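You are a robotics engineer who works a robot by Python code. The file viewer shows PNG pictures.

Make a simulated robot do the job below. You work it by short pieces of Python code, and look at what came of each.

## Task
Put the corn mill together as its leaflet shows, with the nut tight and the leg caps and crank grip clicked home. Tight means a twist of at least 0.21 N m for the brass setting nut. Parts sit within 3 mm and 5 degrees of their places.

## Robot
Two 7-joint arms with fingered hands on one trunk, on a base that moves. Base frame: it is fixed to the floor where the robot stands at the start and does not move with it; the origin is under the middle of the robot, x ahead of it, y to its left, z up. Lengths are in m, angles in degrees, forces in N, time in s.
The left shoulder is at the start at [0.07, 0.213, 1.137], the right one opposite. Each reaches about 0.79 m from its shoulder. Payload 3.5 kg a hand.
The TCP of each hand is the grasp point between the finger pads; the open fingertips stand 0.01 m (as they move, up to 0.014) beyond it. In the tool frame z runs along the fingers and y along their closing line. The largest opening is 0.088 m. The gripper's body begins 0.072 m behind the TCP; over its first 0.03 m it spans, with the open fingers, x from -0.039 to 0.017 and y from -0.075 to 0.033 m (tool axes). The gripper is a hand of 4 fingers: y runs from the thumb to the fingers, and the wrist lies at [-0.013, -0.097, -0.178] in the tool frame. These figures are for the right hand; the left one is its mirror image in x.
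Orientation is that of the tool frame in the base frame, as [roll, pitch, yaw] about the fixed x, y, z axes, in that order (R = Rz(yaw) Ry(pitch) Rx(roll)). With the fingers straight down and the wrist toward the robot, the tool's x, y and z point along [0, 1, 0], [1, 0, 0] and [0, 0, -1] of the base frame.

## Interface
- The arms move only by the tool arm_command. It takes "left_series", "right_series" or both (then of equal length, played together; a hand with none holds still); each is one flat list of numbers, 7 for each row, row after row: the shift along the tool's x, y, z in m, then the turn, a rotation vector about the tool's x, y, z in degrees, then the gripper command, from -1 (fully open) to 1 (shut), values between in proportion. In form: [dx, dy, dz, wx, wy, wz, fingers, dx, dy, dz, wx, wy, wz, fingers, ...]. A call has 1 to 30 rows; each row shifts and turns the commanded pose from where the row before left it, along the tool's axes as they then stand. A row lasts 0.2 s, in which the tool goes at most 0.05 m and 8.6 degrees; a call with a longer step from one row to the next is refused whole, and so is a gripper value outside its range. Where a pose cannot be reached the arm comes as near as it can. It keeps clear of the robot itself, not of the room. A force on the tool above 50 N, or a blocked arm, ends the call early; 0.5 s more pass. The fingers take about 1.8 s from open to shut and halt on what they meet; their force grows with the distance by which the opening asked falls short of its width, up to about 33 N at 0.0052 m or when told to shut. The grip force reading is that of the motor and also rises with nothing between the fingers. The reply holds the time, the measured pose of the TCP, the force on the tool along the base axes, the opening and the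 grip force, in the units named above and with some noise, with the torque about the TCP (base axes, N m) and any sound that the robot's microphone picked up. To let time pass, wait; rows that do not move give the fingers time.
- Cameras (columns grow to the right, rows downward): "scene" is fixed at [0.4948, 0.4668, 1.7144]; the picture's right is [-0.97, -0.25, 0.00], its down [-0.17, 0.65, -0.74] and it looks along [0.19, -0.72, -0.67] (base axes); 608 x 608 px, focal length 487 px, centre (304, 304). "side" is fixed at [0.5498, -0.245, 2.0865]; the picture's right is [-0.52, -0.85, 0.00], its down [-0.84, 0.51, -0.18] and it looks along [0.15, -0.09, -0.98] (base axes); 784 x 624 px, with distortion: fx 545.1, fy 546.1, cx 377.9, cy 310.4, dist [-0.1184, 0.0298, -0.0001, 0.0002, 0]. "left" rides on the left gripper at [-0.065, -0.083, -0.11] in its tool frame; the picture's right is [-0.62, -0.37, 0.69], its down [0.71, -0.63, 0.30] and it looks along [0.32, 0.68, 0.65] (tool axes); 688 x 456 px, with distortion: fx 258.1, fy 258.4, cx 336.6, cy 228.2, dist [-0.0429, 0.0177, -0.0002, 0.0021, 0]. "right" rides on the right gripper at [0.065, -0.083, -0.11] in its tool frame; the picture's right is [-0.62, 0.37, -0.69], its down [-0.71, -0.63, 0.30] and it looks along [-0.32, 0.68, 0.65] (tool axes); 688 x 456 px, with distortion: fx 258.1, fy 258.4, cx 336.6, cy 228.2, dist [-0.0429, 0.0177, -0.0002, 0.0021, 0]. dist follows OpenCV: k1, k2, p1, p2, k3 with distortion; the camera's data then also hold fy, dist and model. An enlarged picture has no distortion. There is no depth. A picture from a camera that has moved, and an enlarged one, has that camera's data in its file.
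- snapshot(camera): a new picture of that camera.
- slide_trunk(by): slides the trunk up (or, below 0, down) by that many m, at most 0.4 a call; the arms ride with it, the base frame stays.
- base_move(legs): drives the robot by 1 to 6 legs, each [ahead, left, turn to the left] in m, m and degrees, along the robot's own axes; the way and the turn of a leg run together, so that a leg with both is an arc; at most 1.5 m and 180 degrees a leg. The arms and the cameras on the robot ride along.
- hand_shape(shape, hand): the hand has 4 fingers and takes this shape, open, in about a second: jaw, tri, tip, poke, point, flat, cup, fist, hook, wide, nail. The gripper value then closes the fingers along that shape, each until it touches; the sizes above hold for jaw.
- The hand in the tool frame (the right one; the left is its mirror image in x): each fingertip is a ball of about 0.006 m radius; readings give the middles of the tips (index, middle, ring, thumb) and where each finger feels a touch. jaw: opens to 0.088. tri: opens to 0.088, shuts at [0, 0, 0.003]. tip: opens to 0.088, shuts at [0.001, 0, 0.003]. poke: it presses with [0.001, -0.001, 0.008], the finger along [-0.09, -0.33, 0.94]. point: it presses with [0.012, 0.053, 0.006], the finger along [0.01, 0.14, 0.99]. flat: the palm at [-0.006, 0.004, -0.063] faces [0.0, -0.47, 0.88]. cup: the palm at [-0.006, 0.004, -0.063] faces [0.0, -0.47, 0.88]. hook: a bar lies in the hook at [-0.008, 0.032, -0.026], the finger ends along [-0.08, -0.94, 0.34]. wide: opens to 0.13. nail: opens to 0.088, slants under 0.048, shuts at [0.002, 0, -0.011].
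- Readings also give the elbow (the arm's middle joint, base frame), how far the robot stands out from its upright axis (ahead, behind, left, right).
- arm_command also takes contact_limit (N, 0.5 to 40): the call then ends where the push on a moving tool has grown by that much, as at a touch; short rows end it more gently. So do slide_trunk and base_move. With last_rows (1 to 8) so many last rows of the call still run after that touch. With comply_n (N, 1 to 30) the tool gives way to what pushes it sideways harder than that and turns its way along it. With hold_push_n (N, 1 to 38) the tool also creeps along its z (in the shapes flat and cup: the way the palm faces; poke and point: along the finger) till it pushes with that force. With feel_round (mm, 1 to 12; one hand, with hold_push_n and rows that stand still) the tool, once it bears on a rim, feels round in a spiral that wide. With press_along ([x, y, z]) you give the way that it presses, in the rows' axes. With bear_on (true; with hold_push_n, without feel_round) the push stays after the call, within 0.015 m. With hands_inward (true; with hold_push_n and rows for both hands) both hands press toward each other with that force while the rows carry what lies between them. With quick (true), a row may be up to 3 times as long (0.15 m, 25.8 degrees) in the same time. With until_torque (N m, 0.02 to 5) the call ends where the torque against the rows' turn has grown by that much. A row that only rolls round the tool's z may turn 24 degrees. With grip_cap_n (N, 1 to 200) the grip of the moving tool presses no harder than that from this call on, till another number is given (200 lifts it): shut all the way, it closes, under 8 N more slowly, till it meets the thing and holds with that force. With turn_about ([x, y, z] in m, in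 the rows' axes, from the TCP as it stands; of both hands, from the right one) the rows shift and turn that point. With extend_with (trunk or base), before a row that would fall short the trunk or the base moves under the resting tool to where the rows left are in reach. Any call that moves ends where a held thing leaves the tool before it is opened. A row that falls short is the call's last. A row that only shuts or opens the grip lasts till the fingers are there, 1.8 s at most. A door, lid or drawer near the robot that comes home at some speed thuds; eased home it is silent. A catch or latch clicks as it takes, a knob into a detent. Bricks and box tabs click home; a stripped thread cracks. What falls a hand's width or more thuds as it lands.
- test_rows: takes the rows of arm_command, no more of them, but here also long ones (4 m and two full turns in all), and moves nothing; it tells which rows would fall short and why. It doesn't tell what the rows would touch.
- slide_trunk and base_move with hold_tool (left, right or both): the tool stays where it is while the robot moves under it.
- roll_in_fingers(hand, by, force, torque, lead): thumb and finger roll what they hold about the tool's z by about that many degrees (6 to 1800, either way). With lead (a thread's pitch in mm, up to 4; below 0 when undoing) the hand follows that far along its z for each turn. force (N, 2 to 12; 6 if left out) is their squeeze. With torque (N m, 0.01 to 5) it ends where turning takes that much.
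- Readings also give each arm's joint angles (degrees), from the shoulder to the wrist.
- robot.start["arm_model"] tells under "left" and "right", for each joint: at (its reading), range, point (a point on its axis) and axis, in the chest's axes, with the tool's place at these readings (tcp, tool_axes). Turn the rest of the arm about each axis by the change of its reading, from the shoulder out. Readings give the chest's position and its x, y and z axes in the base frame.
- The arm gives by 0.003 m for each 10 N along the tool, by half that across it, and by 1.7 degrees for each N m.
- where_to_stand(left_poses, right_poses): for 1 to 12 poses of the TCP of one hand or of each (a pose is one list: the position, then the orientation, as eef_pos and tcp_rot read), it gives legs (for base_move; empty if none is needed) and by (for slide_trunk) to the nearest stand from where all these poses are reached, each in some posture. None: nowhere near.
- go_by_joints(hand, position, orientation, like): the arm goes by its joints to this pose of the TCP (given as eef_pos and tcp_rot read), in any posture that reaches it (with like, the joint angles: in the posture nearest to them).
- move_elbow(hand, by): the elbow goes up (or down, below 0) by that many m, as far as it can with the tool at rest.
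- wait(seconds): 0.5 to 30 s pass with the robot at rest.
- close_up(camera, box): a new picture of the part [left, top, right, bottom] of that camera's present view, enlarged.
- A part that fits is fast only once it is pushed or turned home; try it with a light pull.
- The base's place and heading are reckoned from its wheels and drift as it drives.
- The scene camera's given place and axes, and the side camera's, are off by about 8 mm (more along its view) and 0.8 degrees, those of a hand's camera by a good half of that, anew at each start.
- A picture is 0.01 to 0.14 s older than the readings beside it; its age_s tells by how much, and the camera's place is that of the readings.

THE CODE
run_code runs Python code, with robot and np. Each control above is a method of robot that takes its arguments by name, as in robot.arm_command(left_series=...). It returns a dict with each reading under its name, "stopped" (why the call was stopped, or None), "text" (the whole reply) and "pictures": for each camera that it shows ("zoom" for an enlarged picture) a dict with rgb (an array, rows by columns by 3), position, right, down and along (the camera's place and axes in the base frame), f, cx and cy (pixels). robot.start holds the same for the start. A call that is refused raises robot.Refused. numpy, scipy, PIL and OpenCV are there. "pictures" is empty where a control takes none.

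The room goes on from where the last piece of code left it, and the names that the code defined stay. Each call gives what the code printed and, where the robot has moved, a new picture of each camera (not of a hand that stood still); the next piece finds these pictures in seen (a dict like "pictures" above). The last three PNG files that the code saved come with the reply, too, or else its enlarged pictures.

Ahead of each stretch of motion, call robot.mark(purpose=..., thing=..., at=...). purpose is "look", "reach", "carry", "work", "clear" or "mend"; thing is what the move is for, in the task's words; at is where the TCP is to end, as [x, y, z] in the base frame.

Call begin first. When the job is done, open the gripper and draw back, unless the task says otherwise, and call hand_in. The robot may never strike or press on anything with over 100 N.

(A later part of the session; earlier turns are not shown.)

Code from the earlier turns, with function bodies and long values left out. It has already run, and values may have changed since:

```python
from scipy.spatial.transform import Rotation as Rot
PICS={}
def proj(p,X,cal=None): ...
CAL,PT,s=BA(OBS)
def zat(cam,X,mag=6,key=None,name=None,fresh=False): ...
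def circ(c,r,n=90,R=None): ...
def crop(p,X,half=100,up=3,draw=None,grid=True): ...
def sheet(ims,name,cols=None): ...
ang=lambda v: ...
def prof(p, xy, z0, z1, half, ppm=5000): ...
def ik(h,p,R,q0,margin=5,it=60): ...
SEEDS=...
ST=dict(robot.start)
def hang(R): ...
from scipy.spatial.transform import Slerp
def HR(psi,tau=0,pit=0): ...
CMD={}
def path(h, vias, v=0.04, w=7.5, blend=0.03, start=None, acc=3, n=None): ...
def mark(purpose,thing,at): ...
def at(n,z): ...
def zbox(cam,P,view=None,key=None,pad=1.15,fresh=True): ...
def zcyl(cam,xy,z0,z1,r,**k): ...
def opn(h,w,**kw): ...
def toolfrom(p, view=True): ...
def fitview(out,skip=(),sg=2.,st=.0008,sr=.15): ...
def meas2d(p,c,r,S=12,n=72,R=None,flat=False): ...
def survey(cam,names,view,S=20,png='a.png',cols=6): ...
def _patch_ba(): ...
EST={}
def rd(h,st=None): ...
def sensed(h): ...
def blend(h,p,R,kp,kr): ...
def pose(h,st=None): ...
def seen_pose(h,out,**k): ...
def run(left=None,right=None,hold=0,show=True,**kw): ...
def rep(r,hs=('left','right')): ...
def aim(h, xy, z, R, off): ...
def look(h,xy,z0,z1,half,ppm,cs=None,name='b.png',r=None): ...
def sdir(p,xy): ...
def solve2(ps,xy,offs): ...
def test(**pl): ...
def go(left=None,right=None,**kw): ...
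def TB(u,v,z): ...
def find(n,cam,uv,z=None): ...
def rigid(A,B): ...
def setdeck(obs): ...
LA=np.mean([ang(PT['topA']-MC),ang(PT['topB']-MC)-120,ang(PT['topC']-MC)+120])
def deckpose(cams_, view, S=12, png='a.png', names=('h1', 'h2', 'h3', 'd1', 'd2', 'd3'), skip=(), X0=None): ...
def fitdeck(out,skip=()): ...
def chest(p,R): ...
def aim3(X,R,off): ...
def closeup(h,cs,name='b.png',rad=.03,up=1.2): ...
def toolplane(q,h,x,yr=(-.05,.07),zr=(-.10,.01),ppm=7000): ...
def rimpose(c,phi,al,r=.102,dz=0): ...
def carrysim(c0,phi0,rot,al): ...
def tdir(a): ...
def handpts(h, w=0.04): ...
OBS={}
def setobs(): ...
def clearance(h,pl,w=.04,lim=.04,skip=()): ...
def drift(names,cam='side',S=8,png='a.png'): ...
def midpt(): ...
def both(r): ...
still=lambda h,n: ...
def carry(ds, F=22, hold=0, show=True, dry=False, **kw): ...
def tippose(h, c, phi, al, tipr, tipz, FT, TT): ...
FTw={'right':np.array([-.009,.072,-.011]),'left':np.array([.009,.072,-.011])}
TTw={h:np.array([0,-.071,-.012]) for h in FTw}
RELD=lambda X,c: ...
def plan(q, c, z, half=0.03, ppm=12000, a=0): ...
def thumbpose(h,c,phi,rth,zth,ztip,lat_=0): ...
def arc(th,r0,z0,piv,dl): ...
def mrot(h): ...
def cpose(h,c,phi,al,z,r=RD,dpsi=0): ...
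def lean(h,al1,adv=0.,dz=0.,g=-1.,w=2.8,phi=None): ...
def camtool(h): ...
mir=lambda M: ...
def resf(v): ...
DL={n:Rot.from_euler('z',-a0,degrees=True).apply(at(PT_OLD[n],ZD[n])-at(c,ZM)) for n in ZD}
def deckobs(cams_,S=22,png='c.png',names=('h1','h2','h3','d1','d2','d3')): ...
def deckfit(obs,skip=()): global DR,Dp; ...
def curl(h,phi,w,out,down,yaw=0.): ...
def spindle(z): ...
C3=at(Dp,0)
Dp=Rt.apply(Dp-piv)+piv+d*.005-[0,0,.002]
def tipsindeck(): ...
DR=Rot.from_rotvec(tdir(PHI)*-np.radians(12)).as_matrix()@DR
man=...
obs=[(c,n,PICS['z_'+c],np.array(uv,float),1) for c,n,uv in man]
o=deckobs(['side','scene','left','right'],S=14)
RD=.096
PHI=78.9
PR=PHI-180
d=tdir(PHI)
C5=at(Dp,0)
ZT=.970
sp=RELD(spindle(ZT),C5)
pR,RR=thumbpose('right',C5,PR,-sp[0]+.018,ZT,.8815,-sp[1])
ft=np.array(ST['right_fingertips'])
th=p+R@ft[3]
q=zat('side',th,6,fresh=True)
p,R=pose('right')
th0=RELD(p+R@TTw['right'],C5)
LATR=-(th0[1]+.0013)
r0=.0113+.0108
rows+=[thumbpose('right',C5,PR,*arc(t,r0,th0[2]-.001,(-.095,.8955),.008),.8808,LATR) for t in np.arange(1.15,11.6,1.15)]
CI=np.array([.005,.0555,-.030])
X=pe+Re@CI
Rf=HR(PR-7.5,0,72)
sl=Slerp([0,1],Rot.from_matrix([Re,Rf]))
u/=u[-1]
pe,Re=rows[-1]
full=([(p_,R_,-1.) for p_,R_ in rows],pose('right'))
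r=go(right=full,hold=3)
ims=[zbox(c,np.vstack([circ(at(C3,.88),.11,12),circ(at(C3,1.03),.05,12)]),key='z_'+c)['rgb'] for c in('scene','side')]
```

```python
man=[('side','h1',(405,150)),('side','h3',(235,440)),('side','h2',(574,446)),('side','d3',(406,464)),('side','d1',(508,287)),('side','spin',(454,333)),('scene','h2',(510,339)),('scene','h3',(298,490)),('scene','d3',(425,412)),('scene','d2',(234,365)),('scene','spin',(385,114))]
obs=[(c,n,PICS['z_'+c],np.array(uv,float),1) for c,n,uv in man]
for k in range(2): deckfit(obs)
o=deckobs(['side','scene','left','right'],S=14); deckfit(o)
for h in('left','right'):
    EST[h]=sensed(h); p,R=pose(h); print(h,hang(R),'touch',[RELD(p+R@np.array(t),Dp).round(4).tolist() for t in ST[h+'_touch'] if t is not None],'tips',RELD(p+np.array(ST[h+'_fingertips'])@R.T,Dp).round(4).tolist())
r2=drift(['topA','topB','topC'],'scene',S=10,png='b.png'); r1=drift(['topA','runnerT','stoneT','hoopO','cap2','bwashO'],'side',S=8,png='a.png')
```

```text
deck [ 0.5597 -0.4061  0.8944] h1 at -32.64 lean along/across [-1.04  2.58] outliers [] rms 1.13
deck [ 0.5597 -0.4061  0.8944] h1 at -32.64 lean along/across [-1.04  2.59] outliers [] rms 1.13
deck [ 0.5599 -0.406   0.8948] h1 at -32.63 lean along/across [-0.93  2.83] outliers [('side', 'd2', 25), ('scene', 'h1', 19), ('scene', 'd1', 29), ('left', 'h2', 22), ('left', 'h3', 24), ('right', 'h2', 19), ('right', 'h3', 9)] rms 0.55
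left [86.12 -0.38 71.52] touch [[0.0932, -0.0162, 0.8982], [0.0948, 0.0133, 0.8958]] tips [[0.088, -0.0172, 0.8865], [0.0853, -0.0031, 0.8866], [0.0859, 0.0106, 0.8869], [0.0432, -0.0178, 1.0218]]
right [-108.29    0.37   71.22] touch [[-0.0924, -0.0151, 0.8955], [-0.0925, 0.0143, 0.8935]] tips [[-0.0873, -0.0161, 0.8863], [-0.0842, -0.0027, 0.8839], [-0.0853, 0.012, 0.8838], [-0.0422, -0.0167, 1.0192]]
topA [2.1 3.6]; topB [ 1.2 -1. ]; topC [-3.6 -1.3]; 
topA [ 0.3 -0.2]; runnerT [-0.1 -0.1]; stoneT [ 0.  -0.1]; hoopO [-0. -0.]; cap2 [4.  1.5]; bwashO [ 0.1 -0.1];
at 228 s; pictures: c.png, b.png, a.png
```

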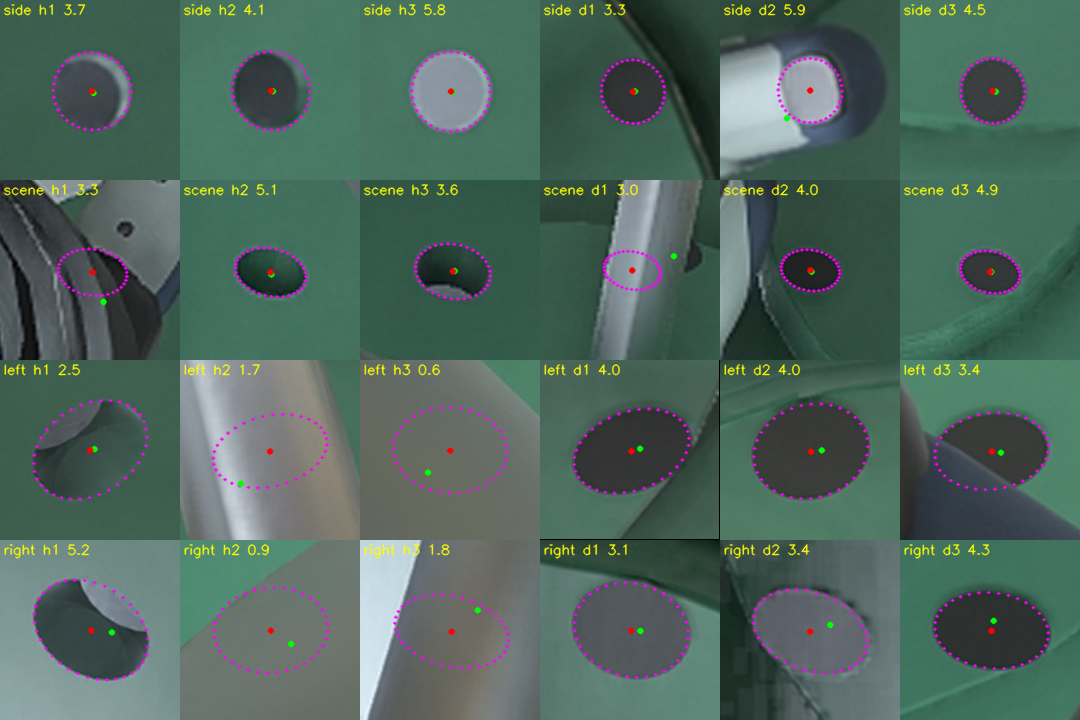

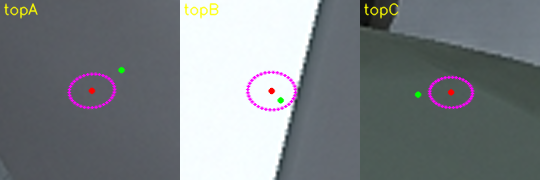

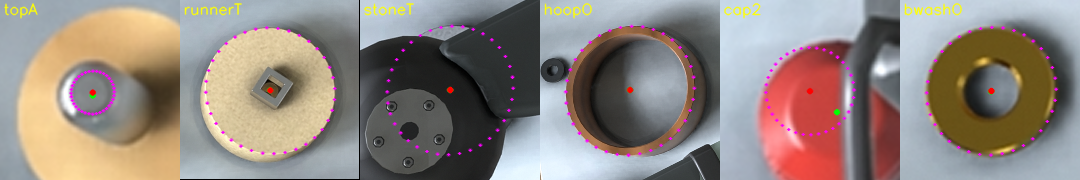

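```python
_handpts=handpts
def handpts(h,w=.04):
    if w<.1: return _handpts(h,w)
    S=[]
    for x in(.005,-.009,-.023): S+=[(x,.0705,-.012,.007),(x,.066,-.027,.008),(x,.057,-.043,.009),(x,.044,-.055,.009),(x,.03,-.068,.012)]
    S+=[(0,-.0705,-.012,.007),(0,-.063,-.035,.009),(0,-.055,-.06,.012)]
    S+=[(-.011,0,-.092,.03),(-.011,-.04,-.1,.033),(-.012,-.07,-.14,.033),(-.013,-.097,-.178,.042),(.065,-.083,-.11,.02),(.04,-.085,-.13,.012)]
    S=np.array(S)
    if h=='left': S[:,0]*=-1
    return S
CM={}
for h,s in(('left',-1),('right',1)):
    p,R=pose(h); CM[h]=(p+s*d*.0045+[0,0,.0012],R@Rot.from_euler('x',.75,degrees=True).as_matrix())
print(CM['right'][0]-CMD['right'][0],np.degrees(Rot.from_matrix(CM['right'][1]@CMD['right'][1].T).as_rotvec()))
def deckpath(vias,**k):
    # rigid motion of both hands that takes the deck through the vias
    poses,_=path('left',vias,start=(Dp.copy(),DR.copy()),**k); out={}
    for h in CM:
        p,R=CM[h]; lp,lR=DR.T@(p-Dp),DR.T@R
        out[h]=([(P+Q@lp,Q@lR,-1.) for P,Q,g in poses],(p,R))
    return out,poses
RZ=lambda a:Rot.from_euler('z',a,degrees=True).as_matrix()
MC=(PT['topA']+PT['topB']+PT['topC'])/3; print(MC,[ang(PT[n]-MC).round(2) for n in('topA','topB','topC')])
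u_=(at(MC,0)-at(Dp,0)); u_/=np.linalg.norm(u_)
vias=[(at(Dp+u_*.012,1.045),RZ(-31)),(at(MC,1.045),RZ(LA)),(at(MC,1.020),RZ(LA))]
pl,poses=deckpath(vias,v=.024,w=4.5,blend=.035,acc=5); print(len(poses)); setobs()
for h in pl: print(h,clearance(h,pl[h],w=.13,skip=('spin',)),hang(pl[h][0][-1][1]))
for P,Q,g in poses[::2]: print(P.round(3),[round(float(np.hypot(max(0,np.linalg.norm((PT[n]-P)[:2])-RD-.012),max(0,P[2]-1.008))),3) for n in('topA','topB','topC')])
print(test(**pl))
pl2,_=deckpath([(at(MC,1.02),RZ(LA)),(at(MC,.982),RZ(LA))],v=1,w=100,acc=1,n=6)
for h in pl2: print(h,clearance(h,(pl2[h][0][-1:],pl2[h][0][-1][:2]),w=.13,skip=('spin',)))
for h in pl:
    q=np.array(ST[h+'_joint angles']); o=[]
    for p_,R_,g in pl[h][0]+pl2[h][0][-1:]: q,ok=ik(h,*chest(p_,R_),q,margin=4); o.append(int(ok))
    print(h,o,q.round())
```

```text
[ 0.0003 -0.0004 -0.0001] [-0.1002 -0.0735 -0.0413]
[ 0.6807 -0.152   1.0077] [np.float64(14.28), np.float64(134.16), np.float64(-105.67)]
23
left {'topC': (0.021, 13, 0), 'topB': (0.007, 23, 10)} [142.35   9.44  72.6 ]
right {'topC': (0.011, 23, 10)} [-69.08  -7.71  70.5 ]
[ 0.56  -0.406  0.899] [0.228, 0.209, 0.096]
[ 0.561 -0.404  0.922] [0.226, 0.207, 0.094]
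[ 0.562 -0.401  0.963] [0.223, 0.204, 0.091]
[ 0.564 -0.398  1.008] [0.22, 0.2, 0.087]
[ 0.573 -0.378  1.043] [0.201, 0.183, 0.074]
[ 0.592 -0.338  1.045] [0.159, 0.141, 0.043]
[ 0.612 -0.297  1.045] [0.117, 0.1, 0.037]
[ 0.631 -0.256  1.045] [0.077, 0.064, 0.037]
[ 0.651 -0.214  1.045] [0.045, 0.039, 0.037]
[ 0.671 -0.173  1.045] [0.037, 0.037, 0.037]
[ 0.681 -0.152  1.034] [0.026, 0.026, 0.026]
[ 0.681 -0.152  1.02 ] [0.012, 0.012, 0.012]
True
left {'topB': (0.006, 0, 10)}
right {'topC': (0.01, 0, 10)}
left [1, 1, 1, 1, 1, 1, 1, 1, 1, 1, 1, 1, 1, 1, 1, 1, 1, 1, 1, 1, 1, 1, 1, 1] [106.  64.  77. 138.  53.   8. 117.]
right [1, 1, 1, 1, 1, 1, 1, 1, 1, 1, 1, 1, 1, 1, 1, 1, 1, 1, 1, 1, 1, 1, 1, 1] [120.  -3.  16.  72. -35. -56. 102.]
at 228 s; pictures: scene, side
```

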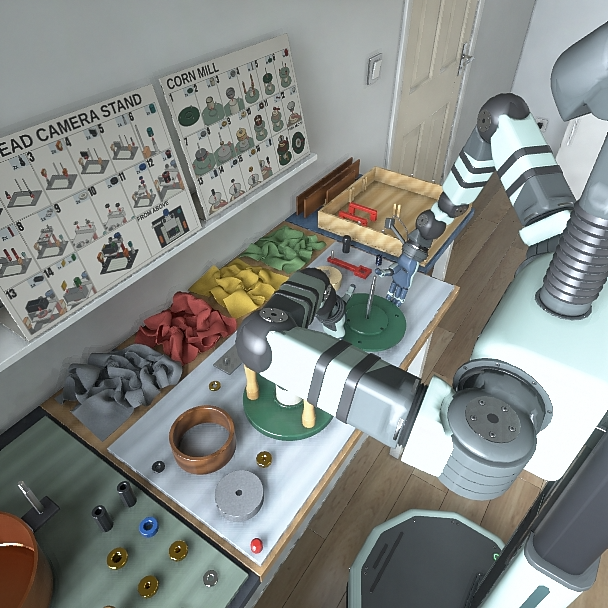

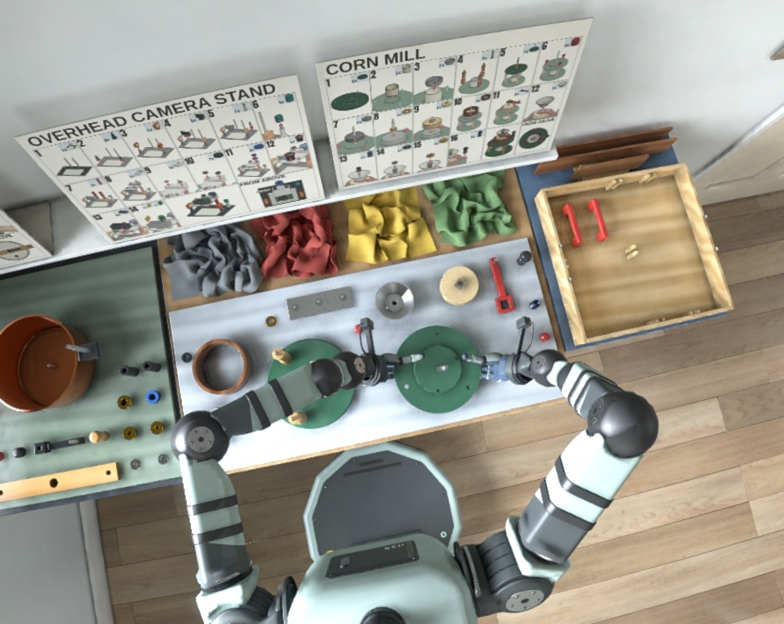

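```python
vias=[(at(Dp+u_*.012,1.048),RZ(-31)),(at(MC,1.048),RZ(LA)),(at(MC,1.029),RZ(LA))]
pl,poses=deckpath(vias,v=.022,w=4.5,blend=.035,acc=5); print(len(poses))
mark('carry','deck',pl['right'][0][-1][0])
r=go(**pl,hold=3); both(r)
for h in CM: CM[h]=CMD[h]
Dp,DR=poses[-1][0].copy(),poses[-1][1].copy(); Dcmd=(Dp.copy(),DR.copy()); PHI=78.9+LA+32.63; d=tdir(PHI)
ims=[zbox(c,np.vstack([circ(at(MC,.98),.11,12),circ(at(MC,1.17),.05,12)]),key='z_'+c)['rgb'] for c in('scene','side')]
sheet(ims,'a.png',2)
```

```text
24
t 233.7 stopped: None {'left_mean force': [-2.54, 8.46, -4.25], 'left_touch': [[-0.005, 0.0619, -0.0232], None, [0.0238, 0.0641, -0.0272], None], 'right_mean force': [2.66, -8.09, -4.21], 'right_touch': [[0.0048, 0.0632, -0.022], None, [-0.0238, 0.066, -0.024], None], "left joints allow a turn about the tool's z of": [10.0, -90.0], "right joints allow a turn about the tool's z of": [50.0, -150.0]}
  left [ 0.6852 -0.0928  1.0821] psi,tau,pit [141.75   9.09  71.99] F [-3.1, 8.7, -4.1] T [0.31, -0.07, -0.18] w 0.1296 gf 0.0 q [115, 64, 80, 139, 58, -1, 123]
  right [ 0.713  -0.1921  1.0816] psi,tau,pit [-69.2   -7.78  69.63] F [2.4, -8.4, -4.5] T [-0.25, -0.16, 0.14] w 0.13 gf 0.2 q [125, -1, 18, 74, -35, -60, 105]
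   sensed-cmd mm [-0.2  6.  -1.6] deg [ 0.6   0.31 -0.31] est [ 0.6849 -0.0928  1.0819]
   sensed-cmd mm [ 1.9  0.4 -2.1] deg [-0.86 -0.01 -0.1 ] est [ 0.7122 -0.1921  1.082 ]
left [0.6852, -0.0928, 1.0821] F [-2.54, 8.46, -4.25] tips [[-0.0046, 0.0699, -0.012], [0.009, 0.0704, -0.0115]] touch [[-0.005, 0.0619, -0.0232], None, [0.0238, 0.0641, -0.0272], None]
right [0.713, -0.1921, 1.0816] F [2.66, -8.09, -4.21] tips [[0.0054, 0.0686, -0.0123], [-0.0086, 0.0712, -0.0106]] touch [[0.0048, 0.0632, -0.022], None, [-0.0238, 0.066, -0.024], None]
gap 0.1031
at 234 s; pictures: scene, right, left, side, a.png
```

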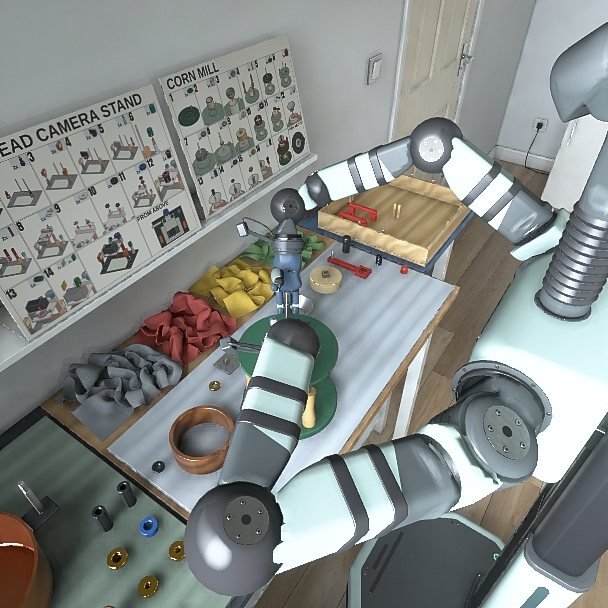

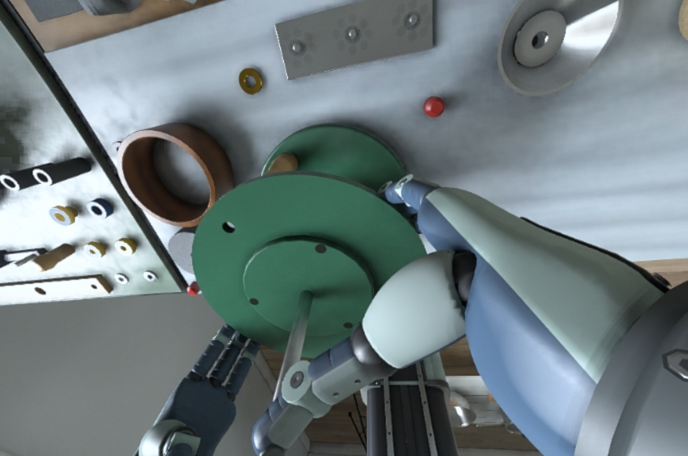

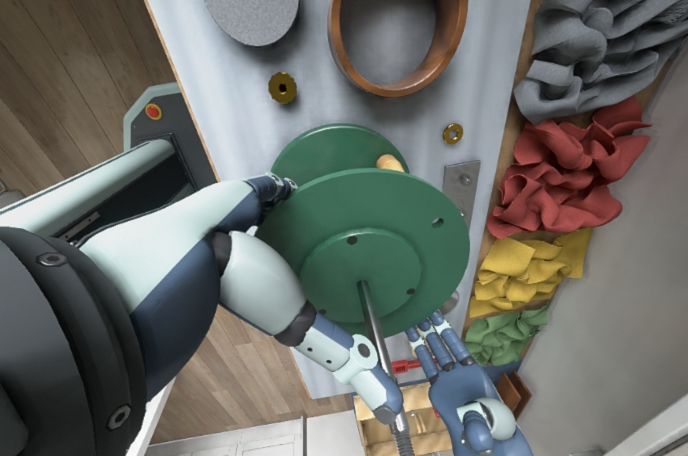

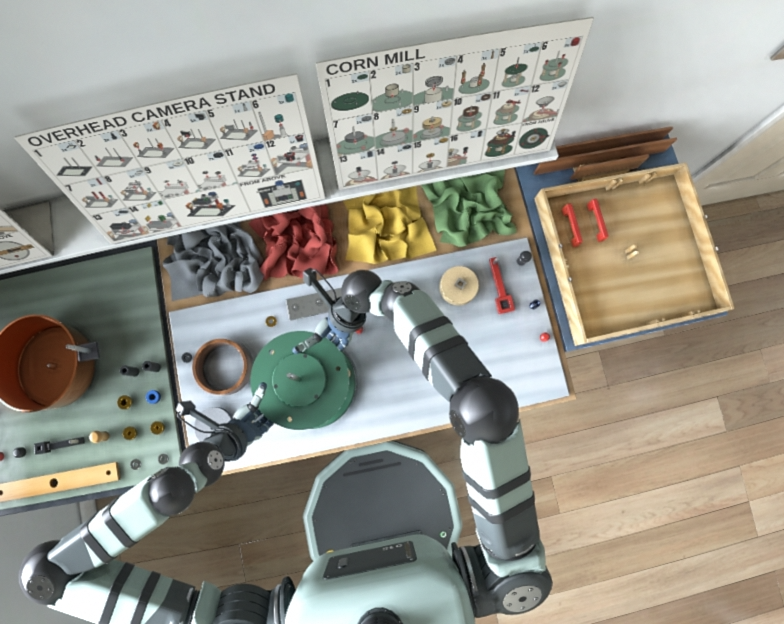

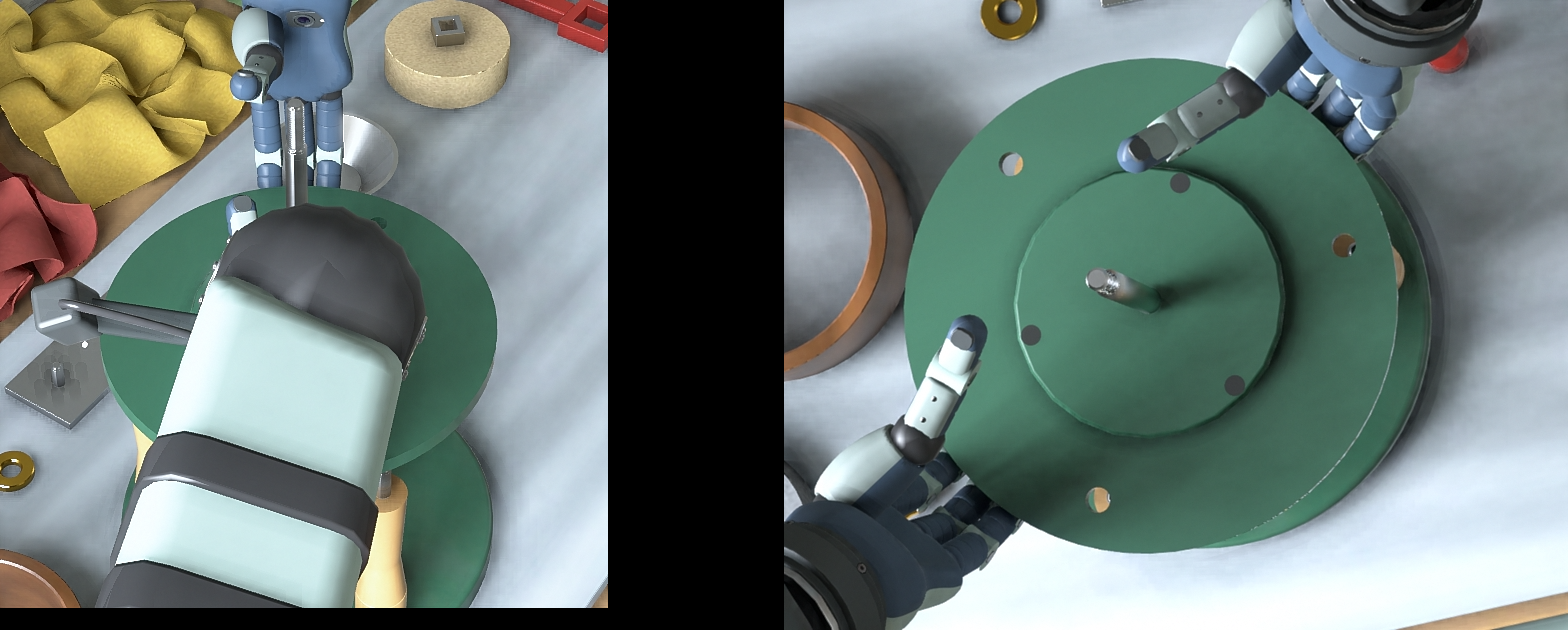

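```python
man=[('side','h1',(228,164)),('side','h3',(315,499)),('side','h2',(561,245)),('side','d3',(451,385)),('side','d1',(396,183)),('side','d2',(247,335)),('side','spin',(313,279)),('scene','spin',(295,103))]
obs=[(c,n,PICS['z_'+c],np.array(uv,float),1) for c,n,uv in man]
deckfit(obs)
o=deckobs(['side','scene','left','right'],S=14); deckfit(o,skip=[('scene',n) for n in('h1','h3','d1','d2','d3')])
def holes():
    for hn,pn in(('h1','topA'),('h3','topB'),('h2','topC')):
        X=Dp+DR@(DL[hn]*[1,1,0]); print(hn,pn,((X-PT[pn])*1000).round(1),end='; ')
    print()
holes()
```

```text
deck [ 0.6817 -0.1489  1.0293] h1 at 14.75 lean along/across [-0.27  0.23] outliers [] rms 1.3
deck [ 0.682  -0.1486  1.0295] h1 at 14.69 lean along/across [-0.3   0.51] outliers [('left', 'h2', 22), ('left', 'h3', 17), ('right', 'h2', 20), ('right', 'h3', 15)] rms 0.58
h1 topA [ 1.3  3.9 22.6]; h3 topB [ 0.8  2.8 21.9]; h2 topC [ 1.8  3.4 21.2];
at 234 s; pictures: c.png
```

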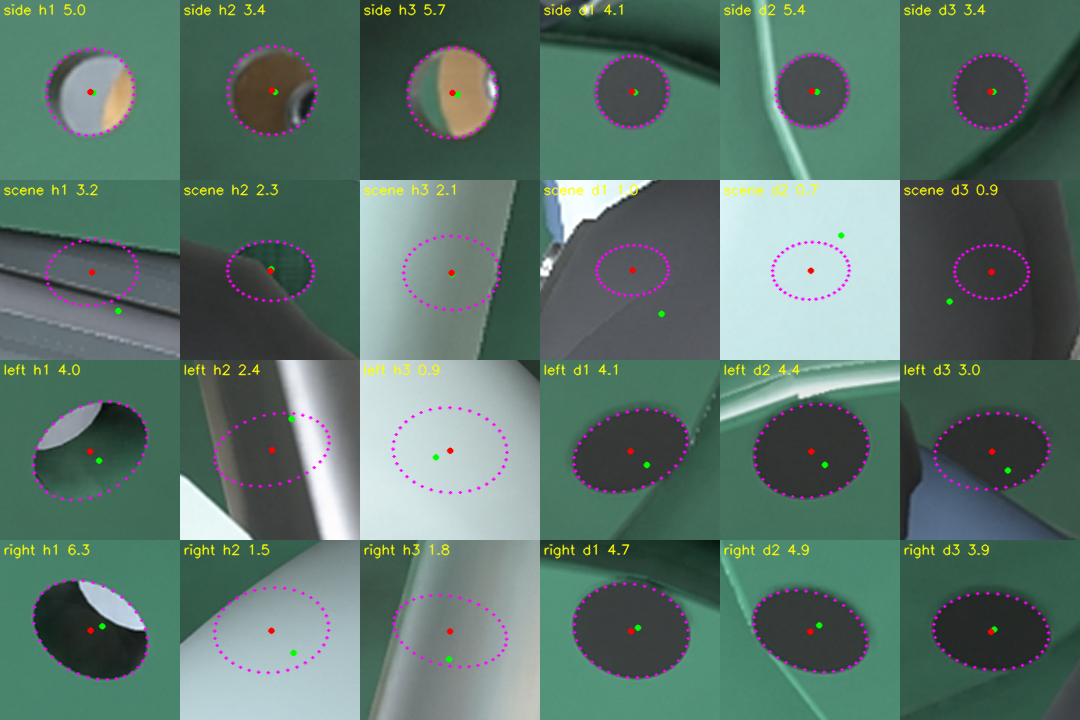

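```python
def deckmove(vias,hold=2,**k):
    global Dp,DR
    kw={a:k.pop(a) for a in('contact_limit',) if a in k}
    pl,poses=deckpath(vias,**k); r=go(**pl,hold=hold,show=False,**kw)
    for h in CM: CM[h]=CMD[h]
    Dp,DR=poses[-1][0].copy(),poses[-1][1].copy(); both(r); print(r['stopped']); return r
r=deckmove([(at(MC,1.020),RZ(LA)),(at(MC,1.0105),RZ(LA))],v=.005,acc=2,blend=.003)
o=deckobs(['side','left','right'],S=12); deckfit(o); holes()
ims=[]
for n in('topA','topB','topC'):
    q=zat('side',PT[n],6); im=crop(q,proj(q,PT[n]),30,7,[proj(q,circ(PT[n],.00245,24))],grid=False); ims.append(im)
sheet(ims,'a.png',3)
```

```text
left [0.6841, -0.0946, 1.0618] F [-2.3, 7.81, -3.99] tips [[-0.0046, 0.0712, -0.0121], [0.009, 0.0704, -0.0115]] touch [[-0.0052, 0.0617, -0.0244], None, [0.0241, 0.0658, -0.0275], None]
right [0.7107, -0.1966, 1.0632] F [2.22, -7.96, -3.81] tips [[0.0055, 0.0701, -0.0122], [-0.0086, 0.0712, -0.0106]] touch [[0.0053, 0.0633, -0.022], None, [-0.0242, 0.0643, -0.0245], None]
gap 0.1054
None
deck [ 0.6801 -0.1512  1.0089] h1 at 14.19 lean along/across [-0.4  -0.44] outliers [('side', 'h2', 3), ('left', 'h2', 19), ('left', 'h3', 20), ('right', 'h1', 7), ('right', 'h3', 10), ('right', 'd1', 8), ('right', 'd3', 13)] rms 1.12
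h1 topA [-0.4  0.7  0.6]; h3 topB [-0.6  0.7  2. ]; h2 topC [-0.7  1.   1.1];
at 236 s; pictures: scene, right, left, side, c.png, a.png
```

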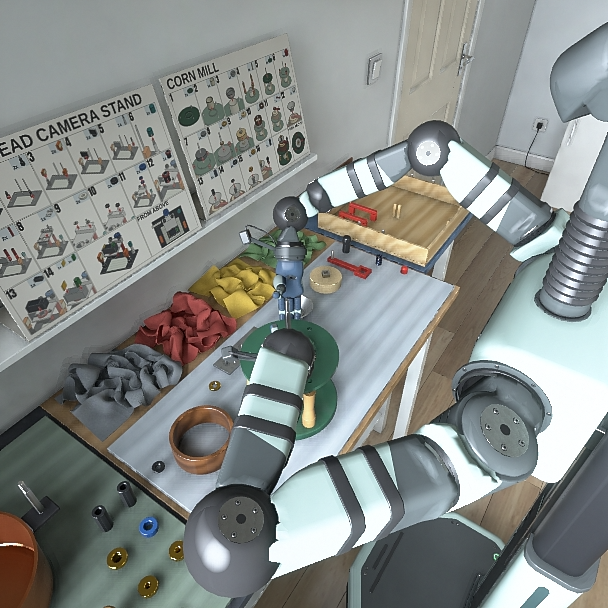

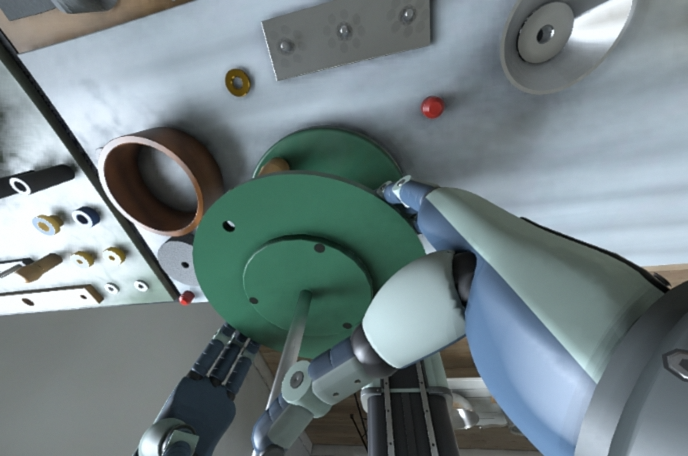

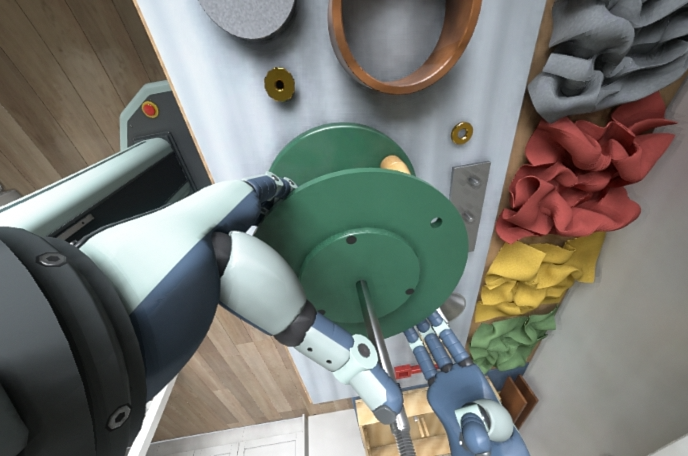

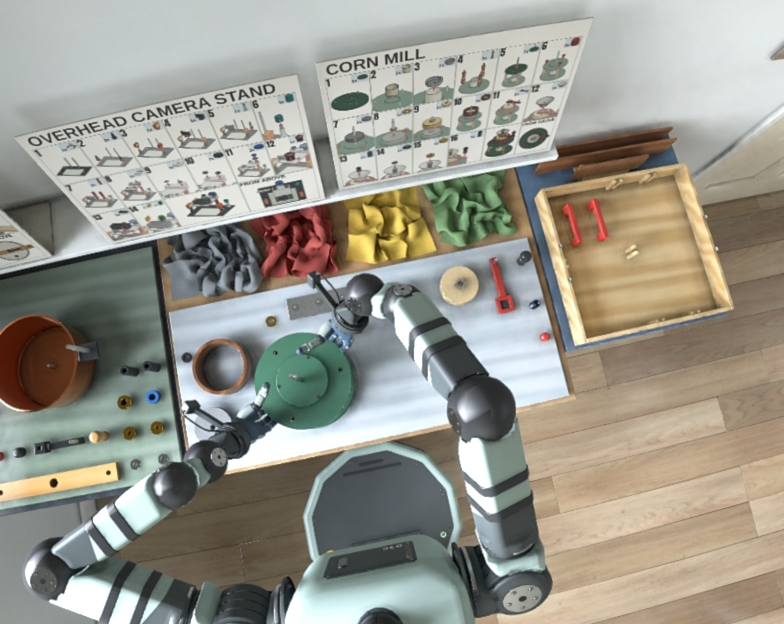

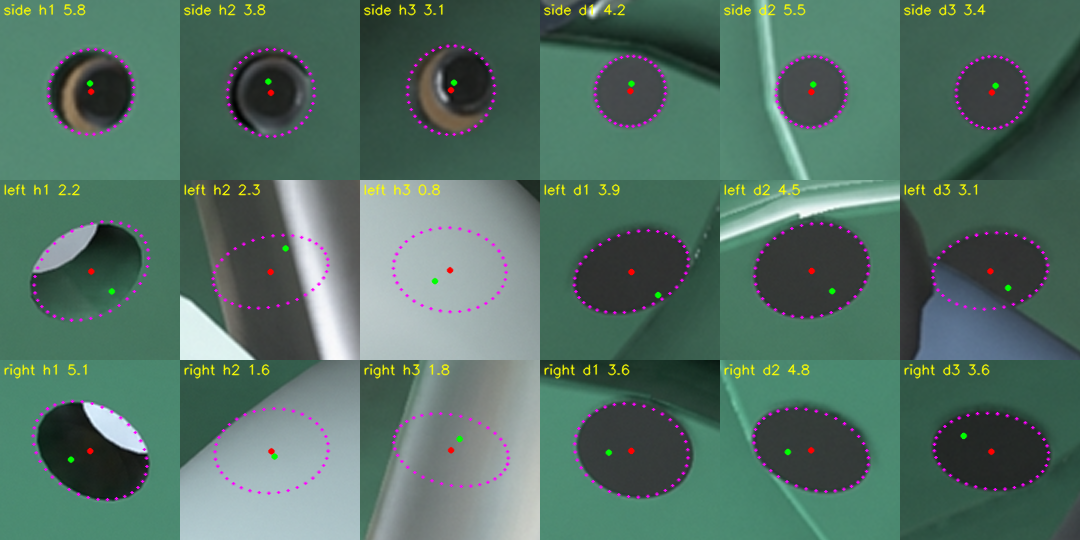

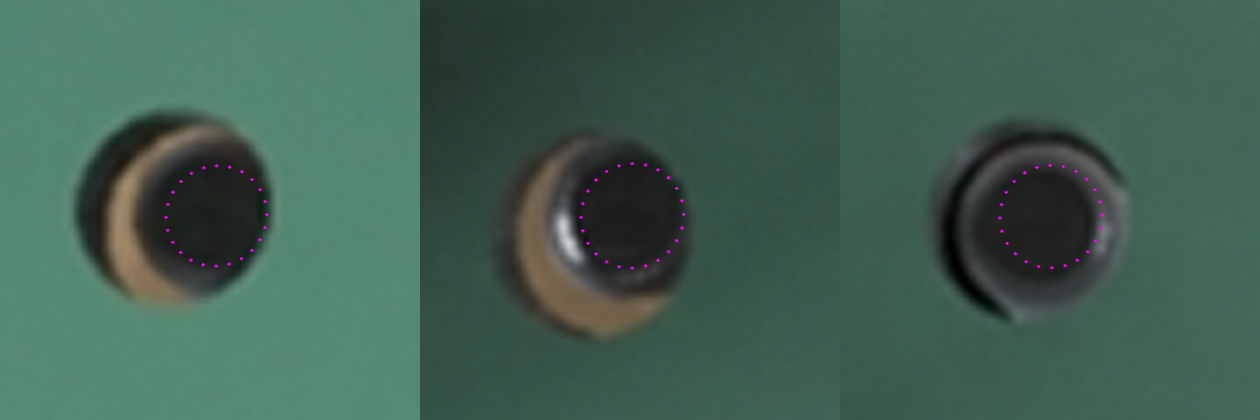

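```python
Dp[:2]=MC[:2]+[-.0005,.0006]
r=deckmove([(at(MC,1.008),RZ(LA)),(at(MC,1.001),RZ(LA))],v=.003,acc=2,blend=.001)
W=r['left_mean force'][2]+r['right_mean force'][2]; print(W)
if W<-6.3:
    r=deckmove([(at(MC,.985),RZ(LA))],v=.004,acc=2); print(r['left_mean force'],r['right_mean force'])
Dp[2]=max(Dp[2],.989)
o=deckobs(['side','left','right'],S=16); deckfit(o); holes()
```

```text
left [0.6854, -0.0977, 1.0544] F [-2.19, 7.77, -4.7] tips [[-0.0046, 0.0712, -0.0121], [0.009, 0.0704, -0.0115]] touch [[-0.0048, 0.0624, -0.0229], None, [0.0235, 0.0639, -0.0277], None]
right [0.7103, -0.197, 1.0556] F [2.02, -7.66, -4.43] tips [[0.0045, 0.0713, -0.014], [-0.0086, 0.0712, -0.0106]] touch [[0.0047, 0.0628, -0.0218], None, [-0.0242, 0.0654, -0.0245], None]
gap 0.1024
None
-9.129999999999999
left [0.6842, -0.0968, 1.0382] F [-1.69, 7.26, -2.48] tips [[-0.0052, 0.0697, -0.0123], [0.009, 0.0704, -0.0115]] touch [[-0.0051, 0.0597, -0.0248], None, [0.0242, 0.0627, -0.0291], None]
right [0.7112, -0.1975, 1.0401] F [2.34, -6.9, -3.7] tips [[0.0049, 0.0702, -0.0117], [-0.0086, 0.0712, -0.0106]] touch [[0.0049, 0.0632, -0.0219], None, [-0.0242, 0.065, -0.0245], None]
gap 0.1043
None
[-1.69, 7.26, -2.48] [2.34, -6.9, -3.7]
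deck [ 0.6803 -0.1527  0.9878] h1 at 14.08 lean along/across [ 0.25 -0.01] outliers [('left', 'h2', 18), ('left', 'h3', 12), ('right', 'h2', 32), ('right', 'h3', 16)] rms 0.78
h1 topA [ -0.2  -1.  -19.9]; h3 topB [ -0.3  -0.8 -20.1]; h2 topC [ -0.6  -0.5 -19.6];
at 239 s; pictures: scene, right, left, side, c.png
```

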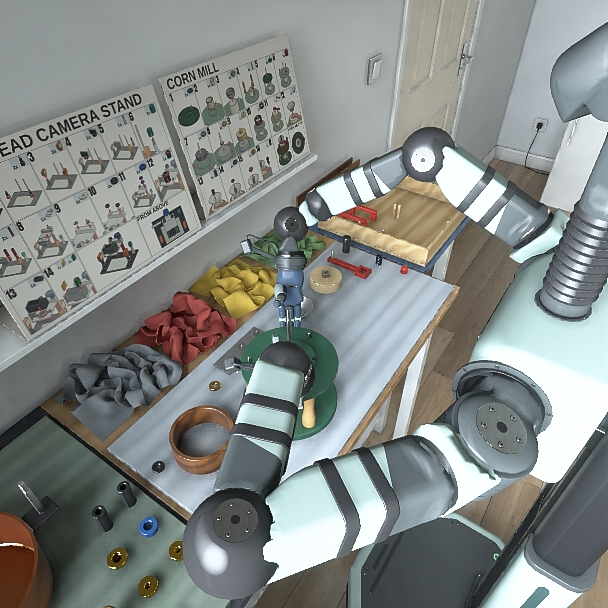

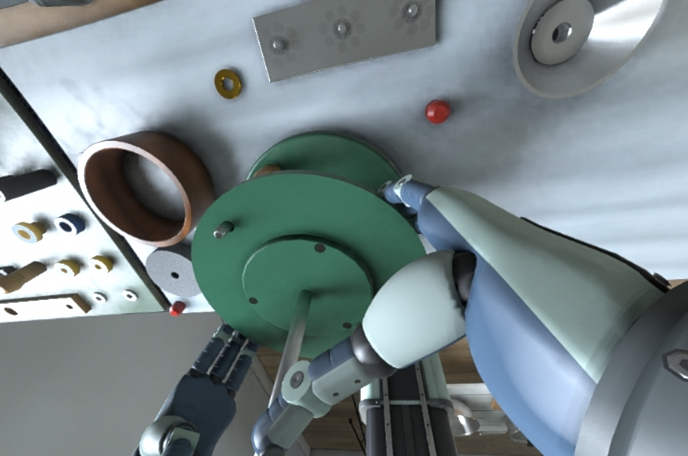

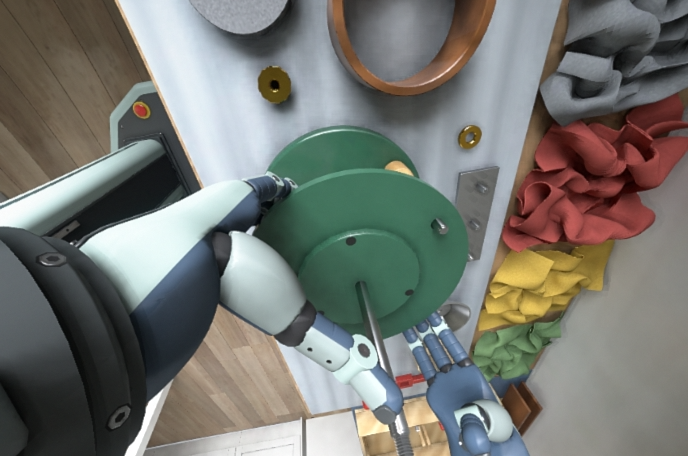

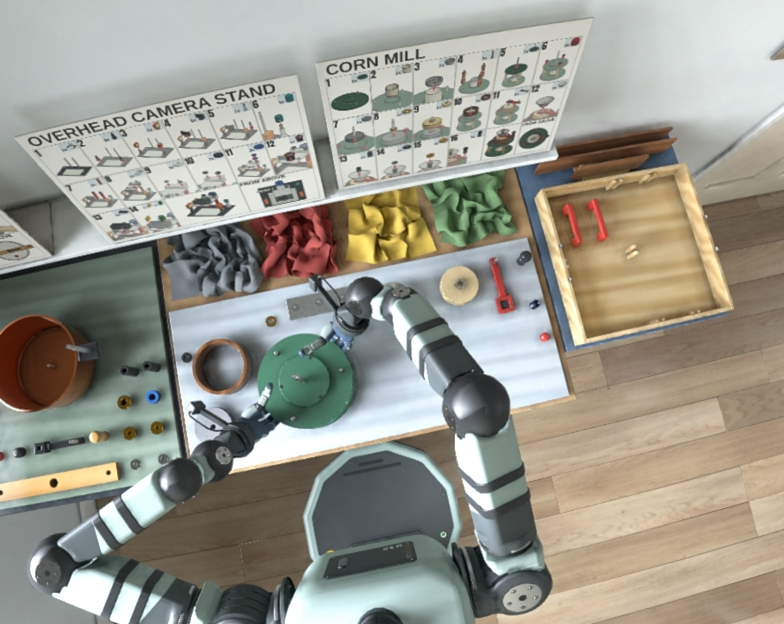

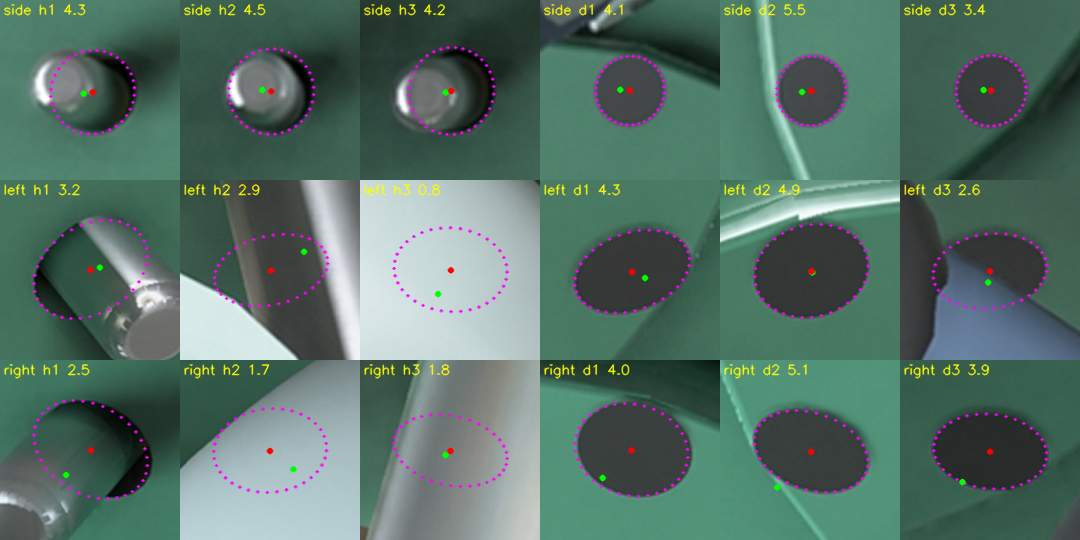

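```python
ims=[]
for n,c in(('cap3','scene'),('cap2','right'),('cap1','right')):
    q=zcyl(c,PT[n],.872,.893,.012); ims.append(prof(q,at(n,0),.866,.90,.018,14000))
sheet(ims,'a.png',3)
setobs(); OBS['spin']=(MC[:2],.005,1.134); 
def scan(h,xy,z,psis,tau=0,pit=0,w=.03,skip=()):
    out=[]
    for psi in psis:
        R=HR(psi,tau,pit); p=at(xy,z); best=None
        for seed in [ST[h+'_joint angles']]+SEEDS[h]:
            q,ok=ik(h,*chest(p,R),seed,margin=6)
            if ok: best=q; break
        cl=clearance(h,([(p,R,0)],(p,R)),w=w,lim=.03,skip=skip)
        out.append('%d:%s%s'%(psi,'-' if best is None else 'q4=%d,q7=%d'%(best[3],best[6]),{k:v[0] for k,v in cl.items()} or ''))
    return out
ps=range(-90,136,22)
sk=('topA','topB','topC','cap1','cap2','cap3','base')
for h,n,z in(('left','cap1',.886),('left','topB',1.011),('left','topA',1.011),('right','cap2',.886),('right','cap3',.886),('right','topA',1.011),('right','topC',1.011),('right','topB',1.011)):
    print(h,n,scan(h,PT[n],z,ps if h=='left' else [-x for x in ps],skip=sk))
```

```text
left cap1 ["-90:q4=110,q7=-137{'stone': 0.024}", "-68:q4=117,q7=-124{'stone': 0.016}", "-46:q4=124,q7=-109{'stone': 0.013}", "-24:q4=131,q7=-104{'stone': 0.013}", "-2:q4=138,q7=-85{'stone': 0.015}", "20:-{'stone': 0.021}", '42:-', '64:-', '86:q4=133,q7=92', "108:q4=125,q7=101{'stone': 0.024}", "130:q4=116,q7=109{'stone': 0.018}"]
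left topB ["-90:q4=125,q7=-90{'spin': 0.027}", "-68:q4=134,q7=-73{'spin': 0.027}", "-46:-{'spin': 0.027}", "-24:-{'spin': 0.028}", "-2:-{'spin': 0.027}", '20:-', '42:q4=132,q7=75', '64:q4=123,q7=86', "86:q4=112,q7=96{'spin': 0.029}", "108:q4=103,q7=105{'spin': 0.005}", "130:q4=96,q7=116{'spin': 0.001}"]
left topA ['-90:q4=90,q7=-84', '-68:q4=101,q7=-70', '-46:q4=110,q7=-52', "-24:q4=113,q7=-42{'spin': 0.017}", "-2:q4=113,q7=-9{'spin': 0.003}", "20:q4=109,q7=19{'spin': -0.002}", "42:q4=100,q7=41{'spin': -0.016}", "64:q4=88,q7=55{'spin': -0.005}", "86:-{'spin': 0.013}", "108:-{'spin': 0.029}", '130:-']
right cap2 ["90:q4=52,q7=-40{'hopper': 0.024}", '68:q4=75,q7=-38', '46:q4=89,q7=-26', "24:q4=96,q7=-6{'hopper': 0.027}", "2:q4=96,q7=16{'hopper': 0.021}", "-20:q4=90,q7=35{'hopper': 0.02}", "-42:q4=76,q7=44{'spin': 0.028, 'hopper': 0.017}", "-64:-{'spin': 0.017, 'hopper': 0.018}", "-86:-{'hopper': 0.017}", "-108:-{'hopper': 0.022}", '-130:-']
right cap3 ["90:q4=35,q7=-79{'drawer': 0.025}", "68:q4=47,q7=-61{'drawer': 0.028}", '46:q4=69,q7=-57', '24:q4=85,q7=-49', '2:q4=97,q7=-32', "-20:q4=106,q7=-5{'drawer': 0.028}", "-42:q4=109,q7=29{'drawer': 0.026}", "-64:q4=108,q7=60{'drawer': 0.026}", "-86:q4=102,q7=81{'drawer': 0.025}", "-108:q4=93,q7=98{'drawer': 0.024}", "-130:q4=82,q7=113{'drawer': 0.028}"]
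right topA ["90:q4=67,q7=-44{'spin': 0.014}", "68:q4=81,q7=-34{'spin': 0.003}", "46:q4=89,q7=-18{'spin': -0.004}", "24:q4=89,q7=-2{'spin': -0.016}", "2:q4=78,q7=4{'spin': -0.003}", "-20:-{'spin': 0.014}", '-42:-', '-64:-', "-86:-{'spin': 0.026}", "-108:-{'spin': 0.028}", "-130:-{'spin': 0.026}"]
right topC ["90:q4=98,q7=-54{'spin': 0.028}", "68:q4=109,q7=-42{'spin': 0.028}", '46:q4=117,q7=-22', '24:q4=121,q7=4', '2:q4=118,q7=30', "-20:q4=111,q7=47{'spin': 0.027}", "-42:q4=98,q7=56{'spin': 0.004}", "-64:-{'spin': 0.001}", "-86:-{'spin': -0.014}", "-108:-{'spin': -0.012}", "-130:-{'spin': 0.008}"]
right topB ["90:q4=107,q7=-51{'spin': 0.021}", '68:q4=115,q7=-31', "46:q4=119,q7=-6{'spin': 0.029}", "24:q4=117,q7=18{'spin': 0.026}", "2:-{'spin': 0.028}", "-20:-{'spin': 0.027}", "-42:-{'spin': 0.027}", '-64:-', '-86:-', '-108:-', '-130:-']
at 239 s; pictures: a.png
```

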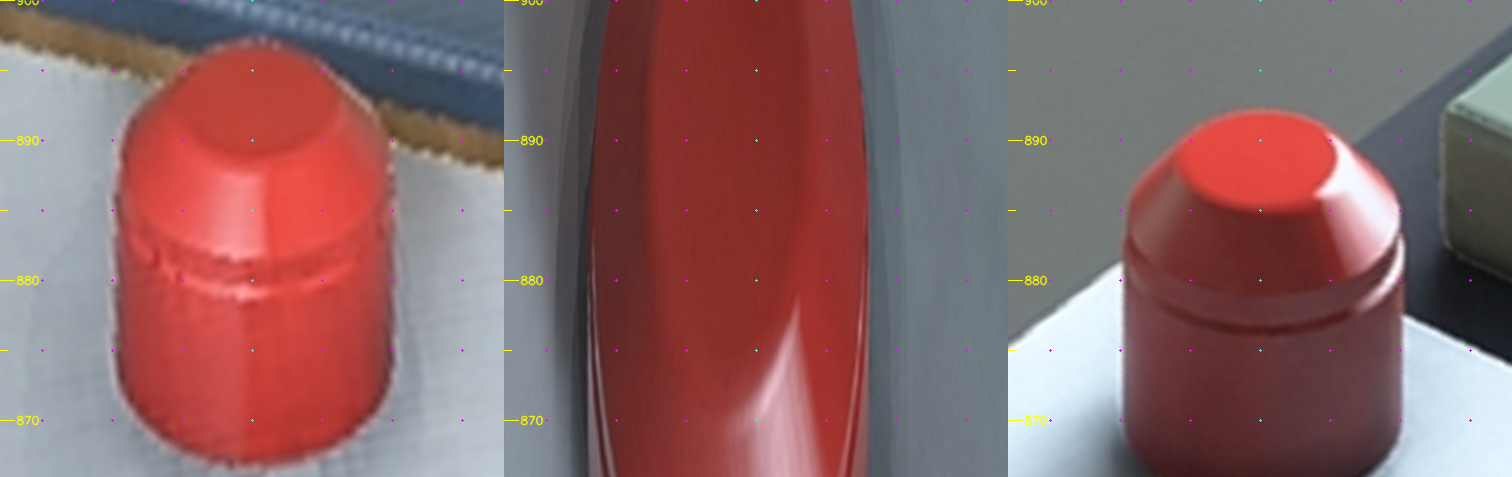

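```python
_setobs=setobs
def setobs(drop=()):
    _setobs(); OBS['spin']=(MC[:2],.005,1.134); OBS['deck']=(MC[:2],.097,.997); OBS['boss']=(MC[:2],.051,1.003)
    for n in('topA','topB','topC'): OBS[n]=(PT[n][:2],.01,1.017)
    for n in list(drop)+GONE: OBS.pop(n,None)
GONE=['cup','base']; setobs()
pl={}
p,R=CM['left']; sl=Slerp([0,1],Rot.from_matrix([R,HR(60,0,15)]))
pl['left']=path('left',[(p+d*.008-[0,0,.004],R),(p+d*.045-[0,0,.008],R),(TB(.61,.285,1.03),HR(95,0,35)),(TB(.60,.35,1.01),HR(20,0,5)),(at('cap1',.955),HR(-50))],start=CM['left'],v=.03,w=8,blend=.03)
p,R=CM['right']
pl['right']=path('right',[(p-d*.008-[0,0,.004],R),(p-d*.045-[0,0,.008],R),(at(PT['cap2']-d*.02,1.02),HR(0,0,25)),(at('cap2',.955),HR(40))],start=CM['right'],v=.03,w=8,blend=.03,n=len(pl['left'][0])-6)
for h in pl:
    print(h,len(pl[h][0]),clearance(h,(pl[h][0][4:],pl[h][0][4][:2]),w=.13))
    print([np.round(np.linalg.norm(a[0]-CM[h][0]),3) for a in pl[h][0][:7]])
print(test(**pl))
for h in pl:
    q=np.array(ST[h+'_joint angles']); o=[]
    for p_,R_,g in pl[h][0]: q,ok=ik(h,*chest(p_,R_),q,margin=3); o.append((int(ok),int(q[3])))
    print(h,o,q.round())
```

```text
left 30 {}
[np.float64(0.01), np.float64(0.029), np.float64(0.053), np.float64(0.069), np.float64(0.086), np.float64(0.104), np.float64(0.121)]
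right 24 {}
[np.float64(0.008), np.float64(0.023), np.float64(0.046), np.float64(0.053), np.float64(0.06), np.float64(0.067), np.float64(0.074)]
30 rows: left hand would fall short: row 19, 20 (row 19: joint 4 at its end (1 is at the shoulder); short by 0.003 m and 3.0 degrees; another posture of the arm reaches the last pose; with extend_with the robot looks for a place from which the rows are in reach)
left fingertips at the last pose, as now bent (base frame): [[0.672, 0.087, 0.967], [0.686, 0.091, 0.966], [0.699, 0.095, 0.969], [0.628, 0.221, 0.967]]
right fingertips at the last pose, as now bent (base frame): [[0.792, -0.276, 0.966], [0.797, -0.289, 0.965], [0.803, -0.301, 0.969], [0.661, -0.33, 0.968]]
False
left [(1, 138), (1, 140), (0, 141), (1, 139), (1, 137), (1, 134), (1, 132), (1, 131), (1, 130), (1, 129), (1, 131), (1, 133), (1, 134), (1, 136), (1, 138), (1, 140), (0, 141), (0, 141), (0, 141), (0, 141), (0, 141), (0, 141), (0, 141), (1, 140), (1, 138), (1, 135), (1, 132), (1, 129), (1, 127), (1, 126)] [ 144.  116.   50.  126.   79.   -9. -120.]
right [(1, 72), (1, 70), (1, 66), (1, 64), (1, 62), (1, 61), (1, 60), (1, 60), (1, 61), (1, 61), (1, 63), (1, 65), (1, 69), (1, 74), (1, 77), (1, 81), (1, 84), (1, 87), (1, 90), (1, 92), (1, 94), (1, 96), (1, 96), (1, 97)] [127. -18.  -7.  97. -31.   7. -19.]
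at 239 s; pictures: scene, side
```

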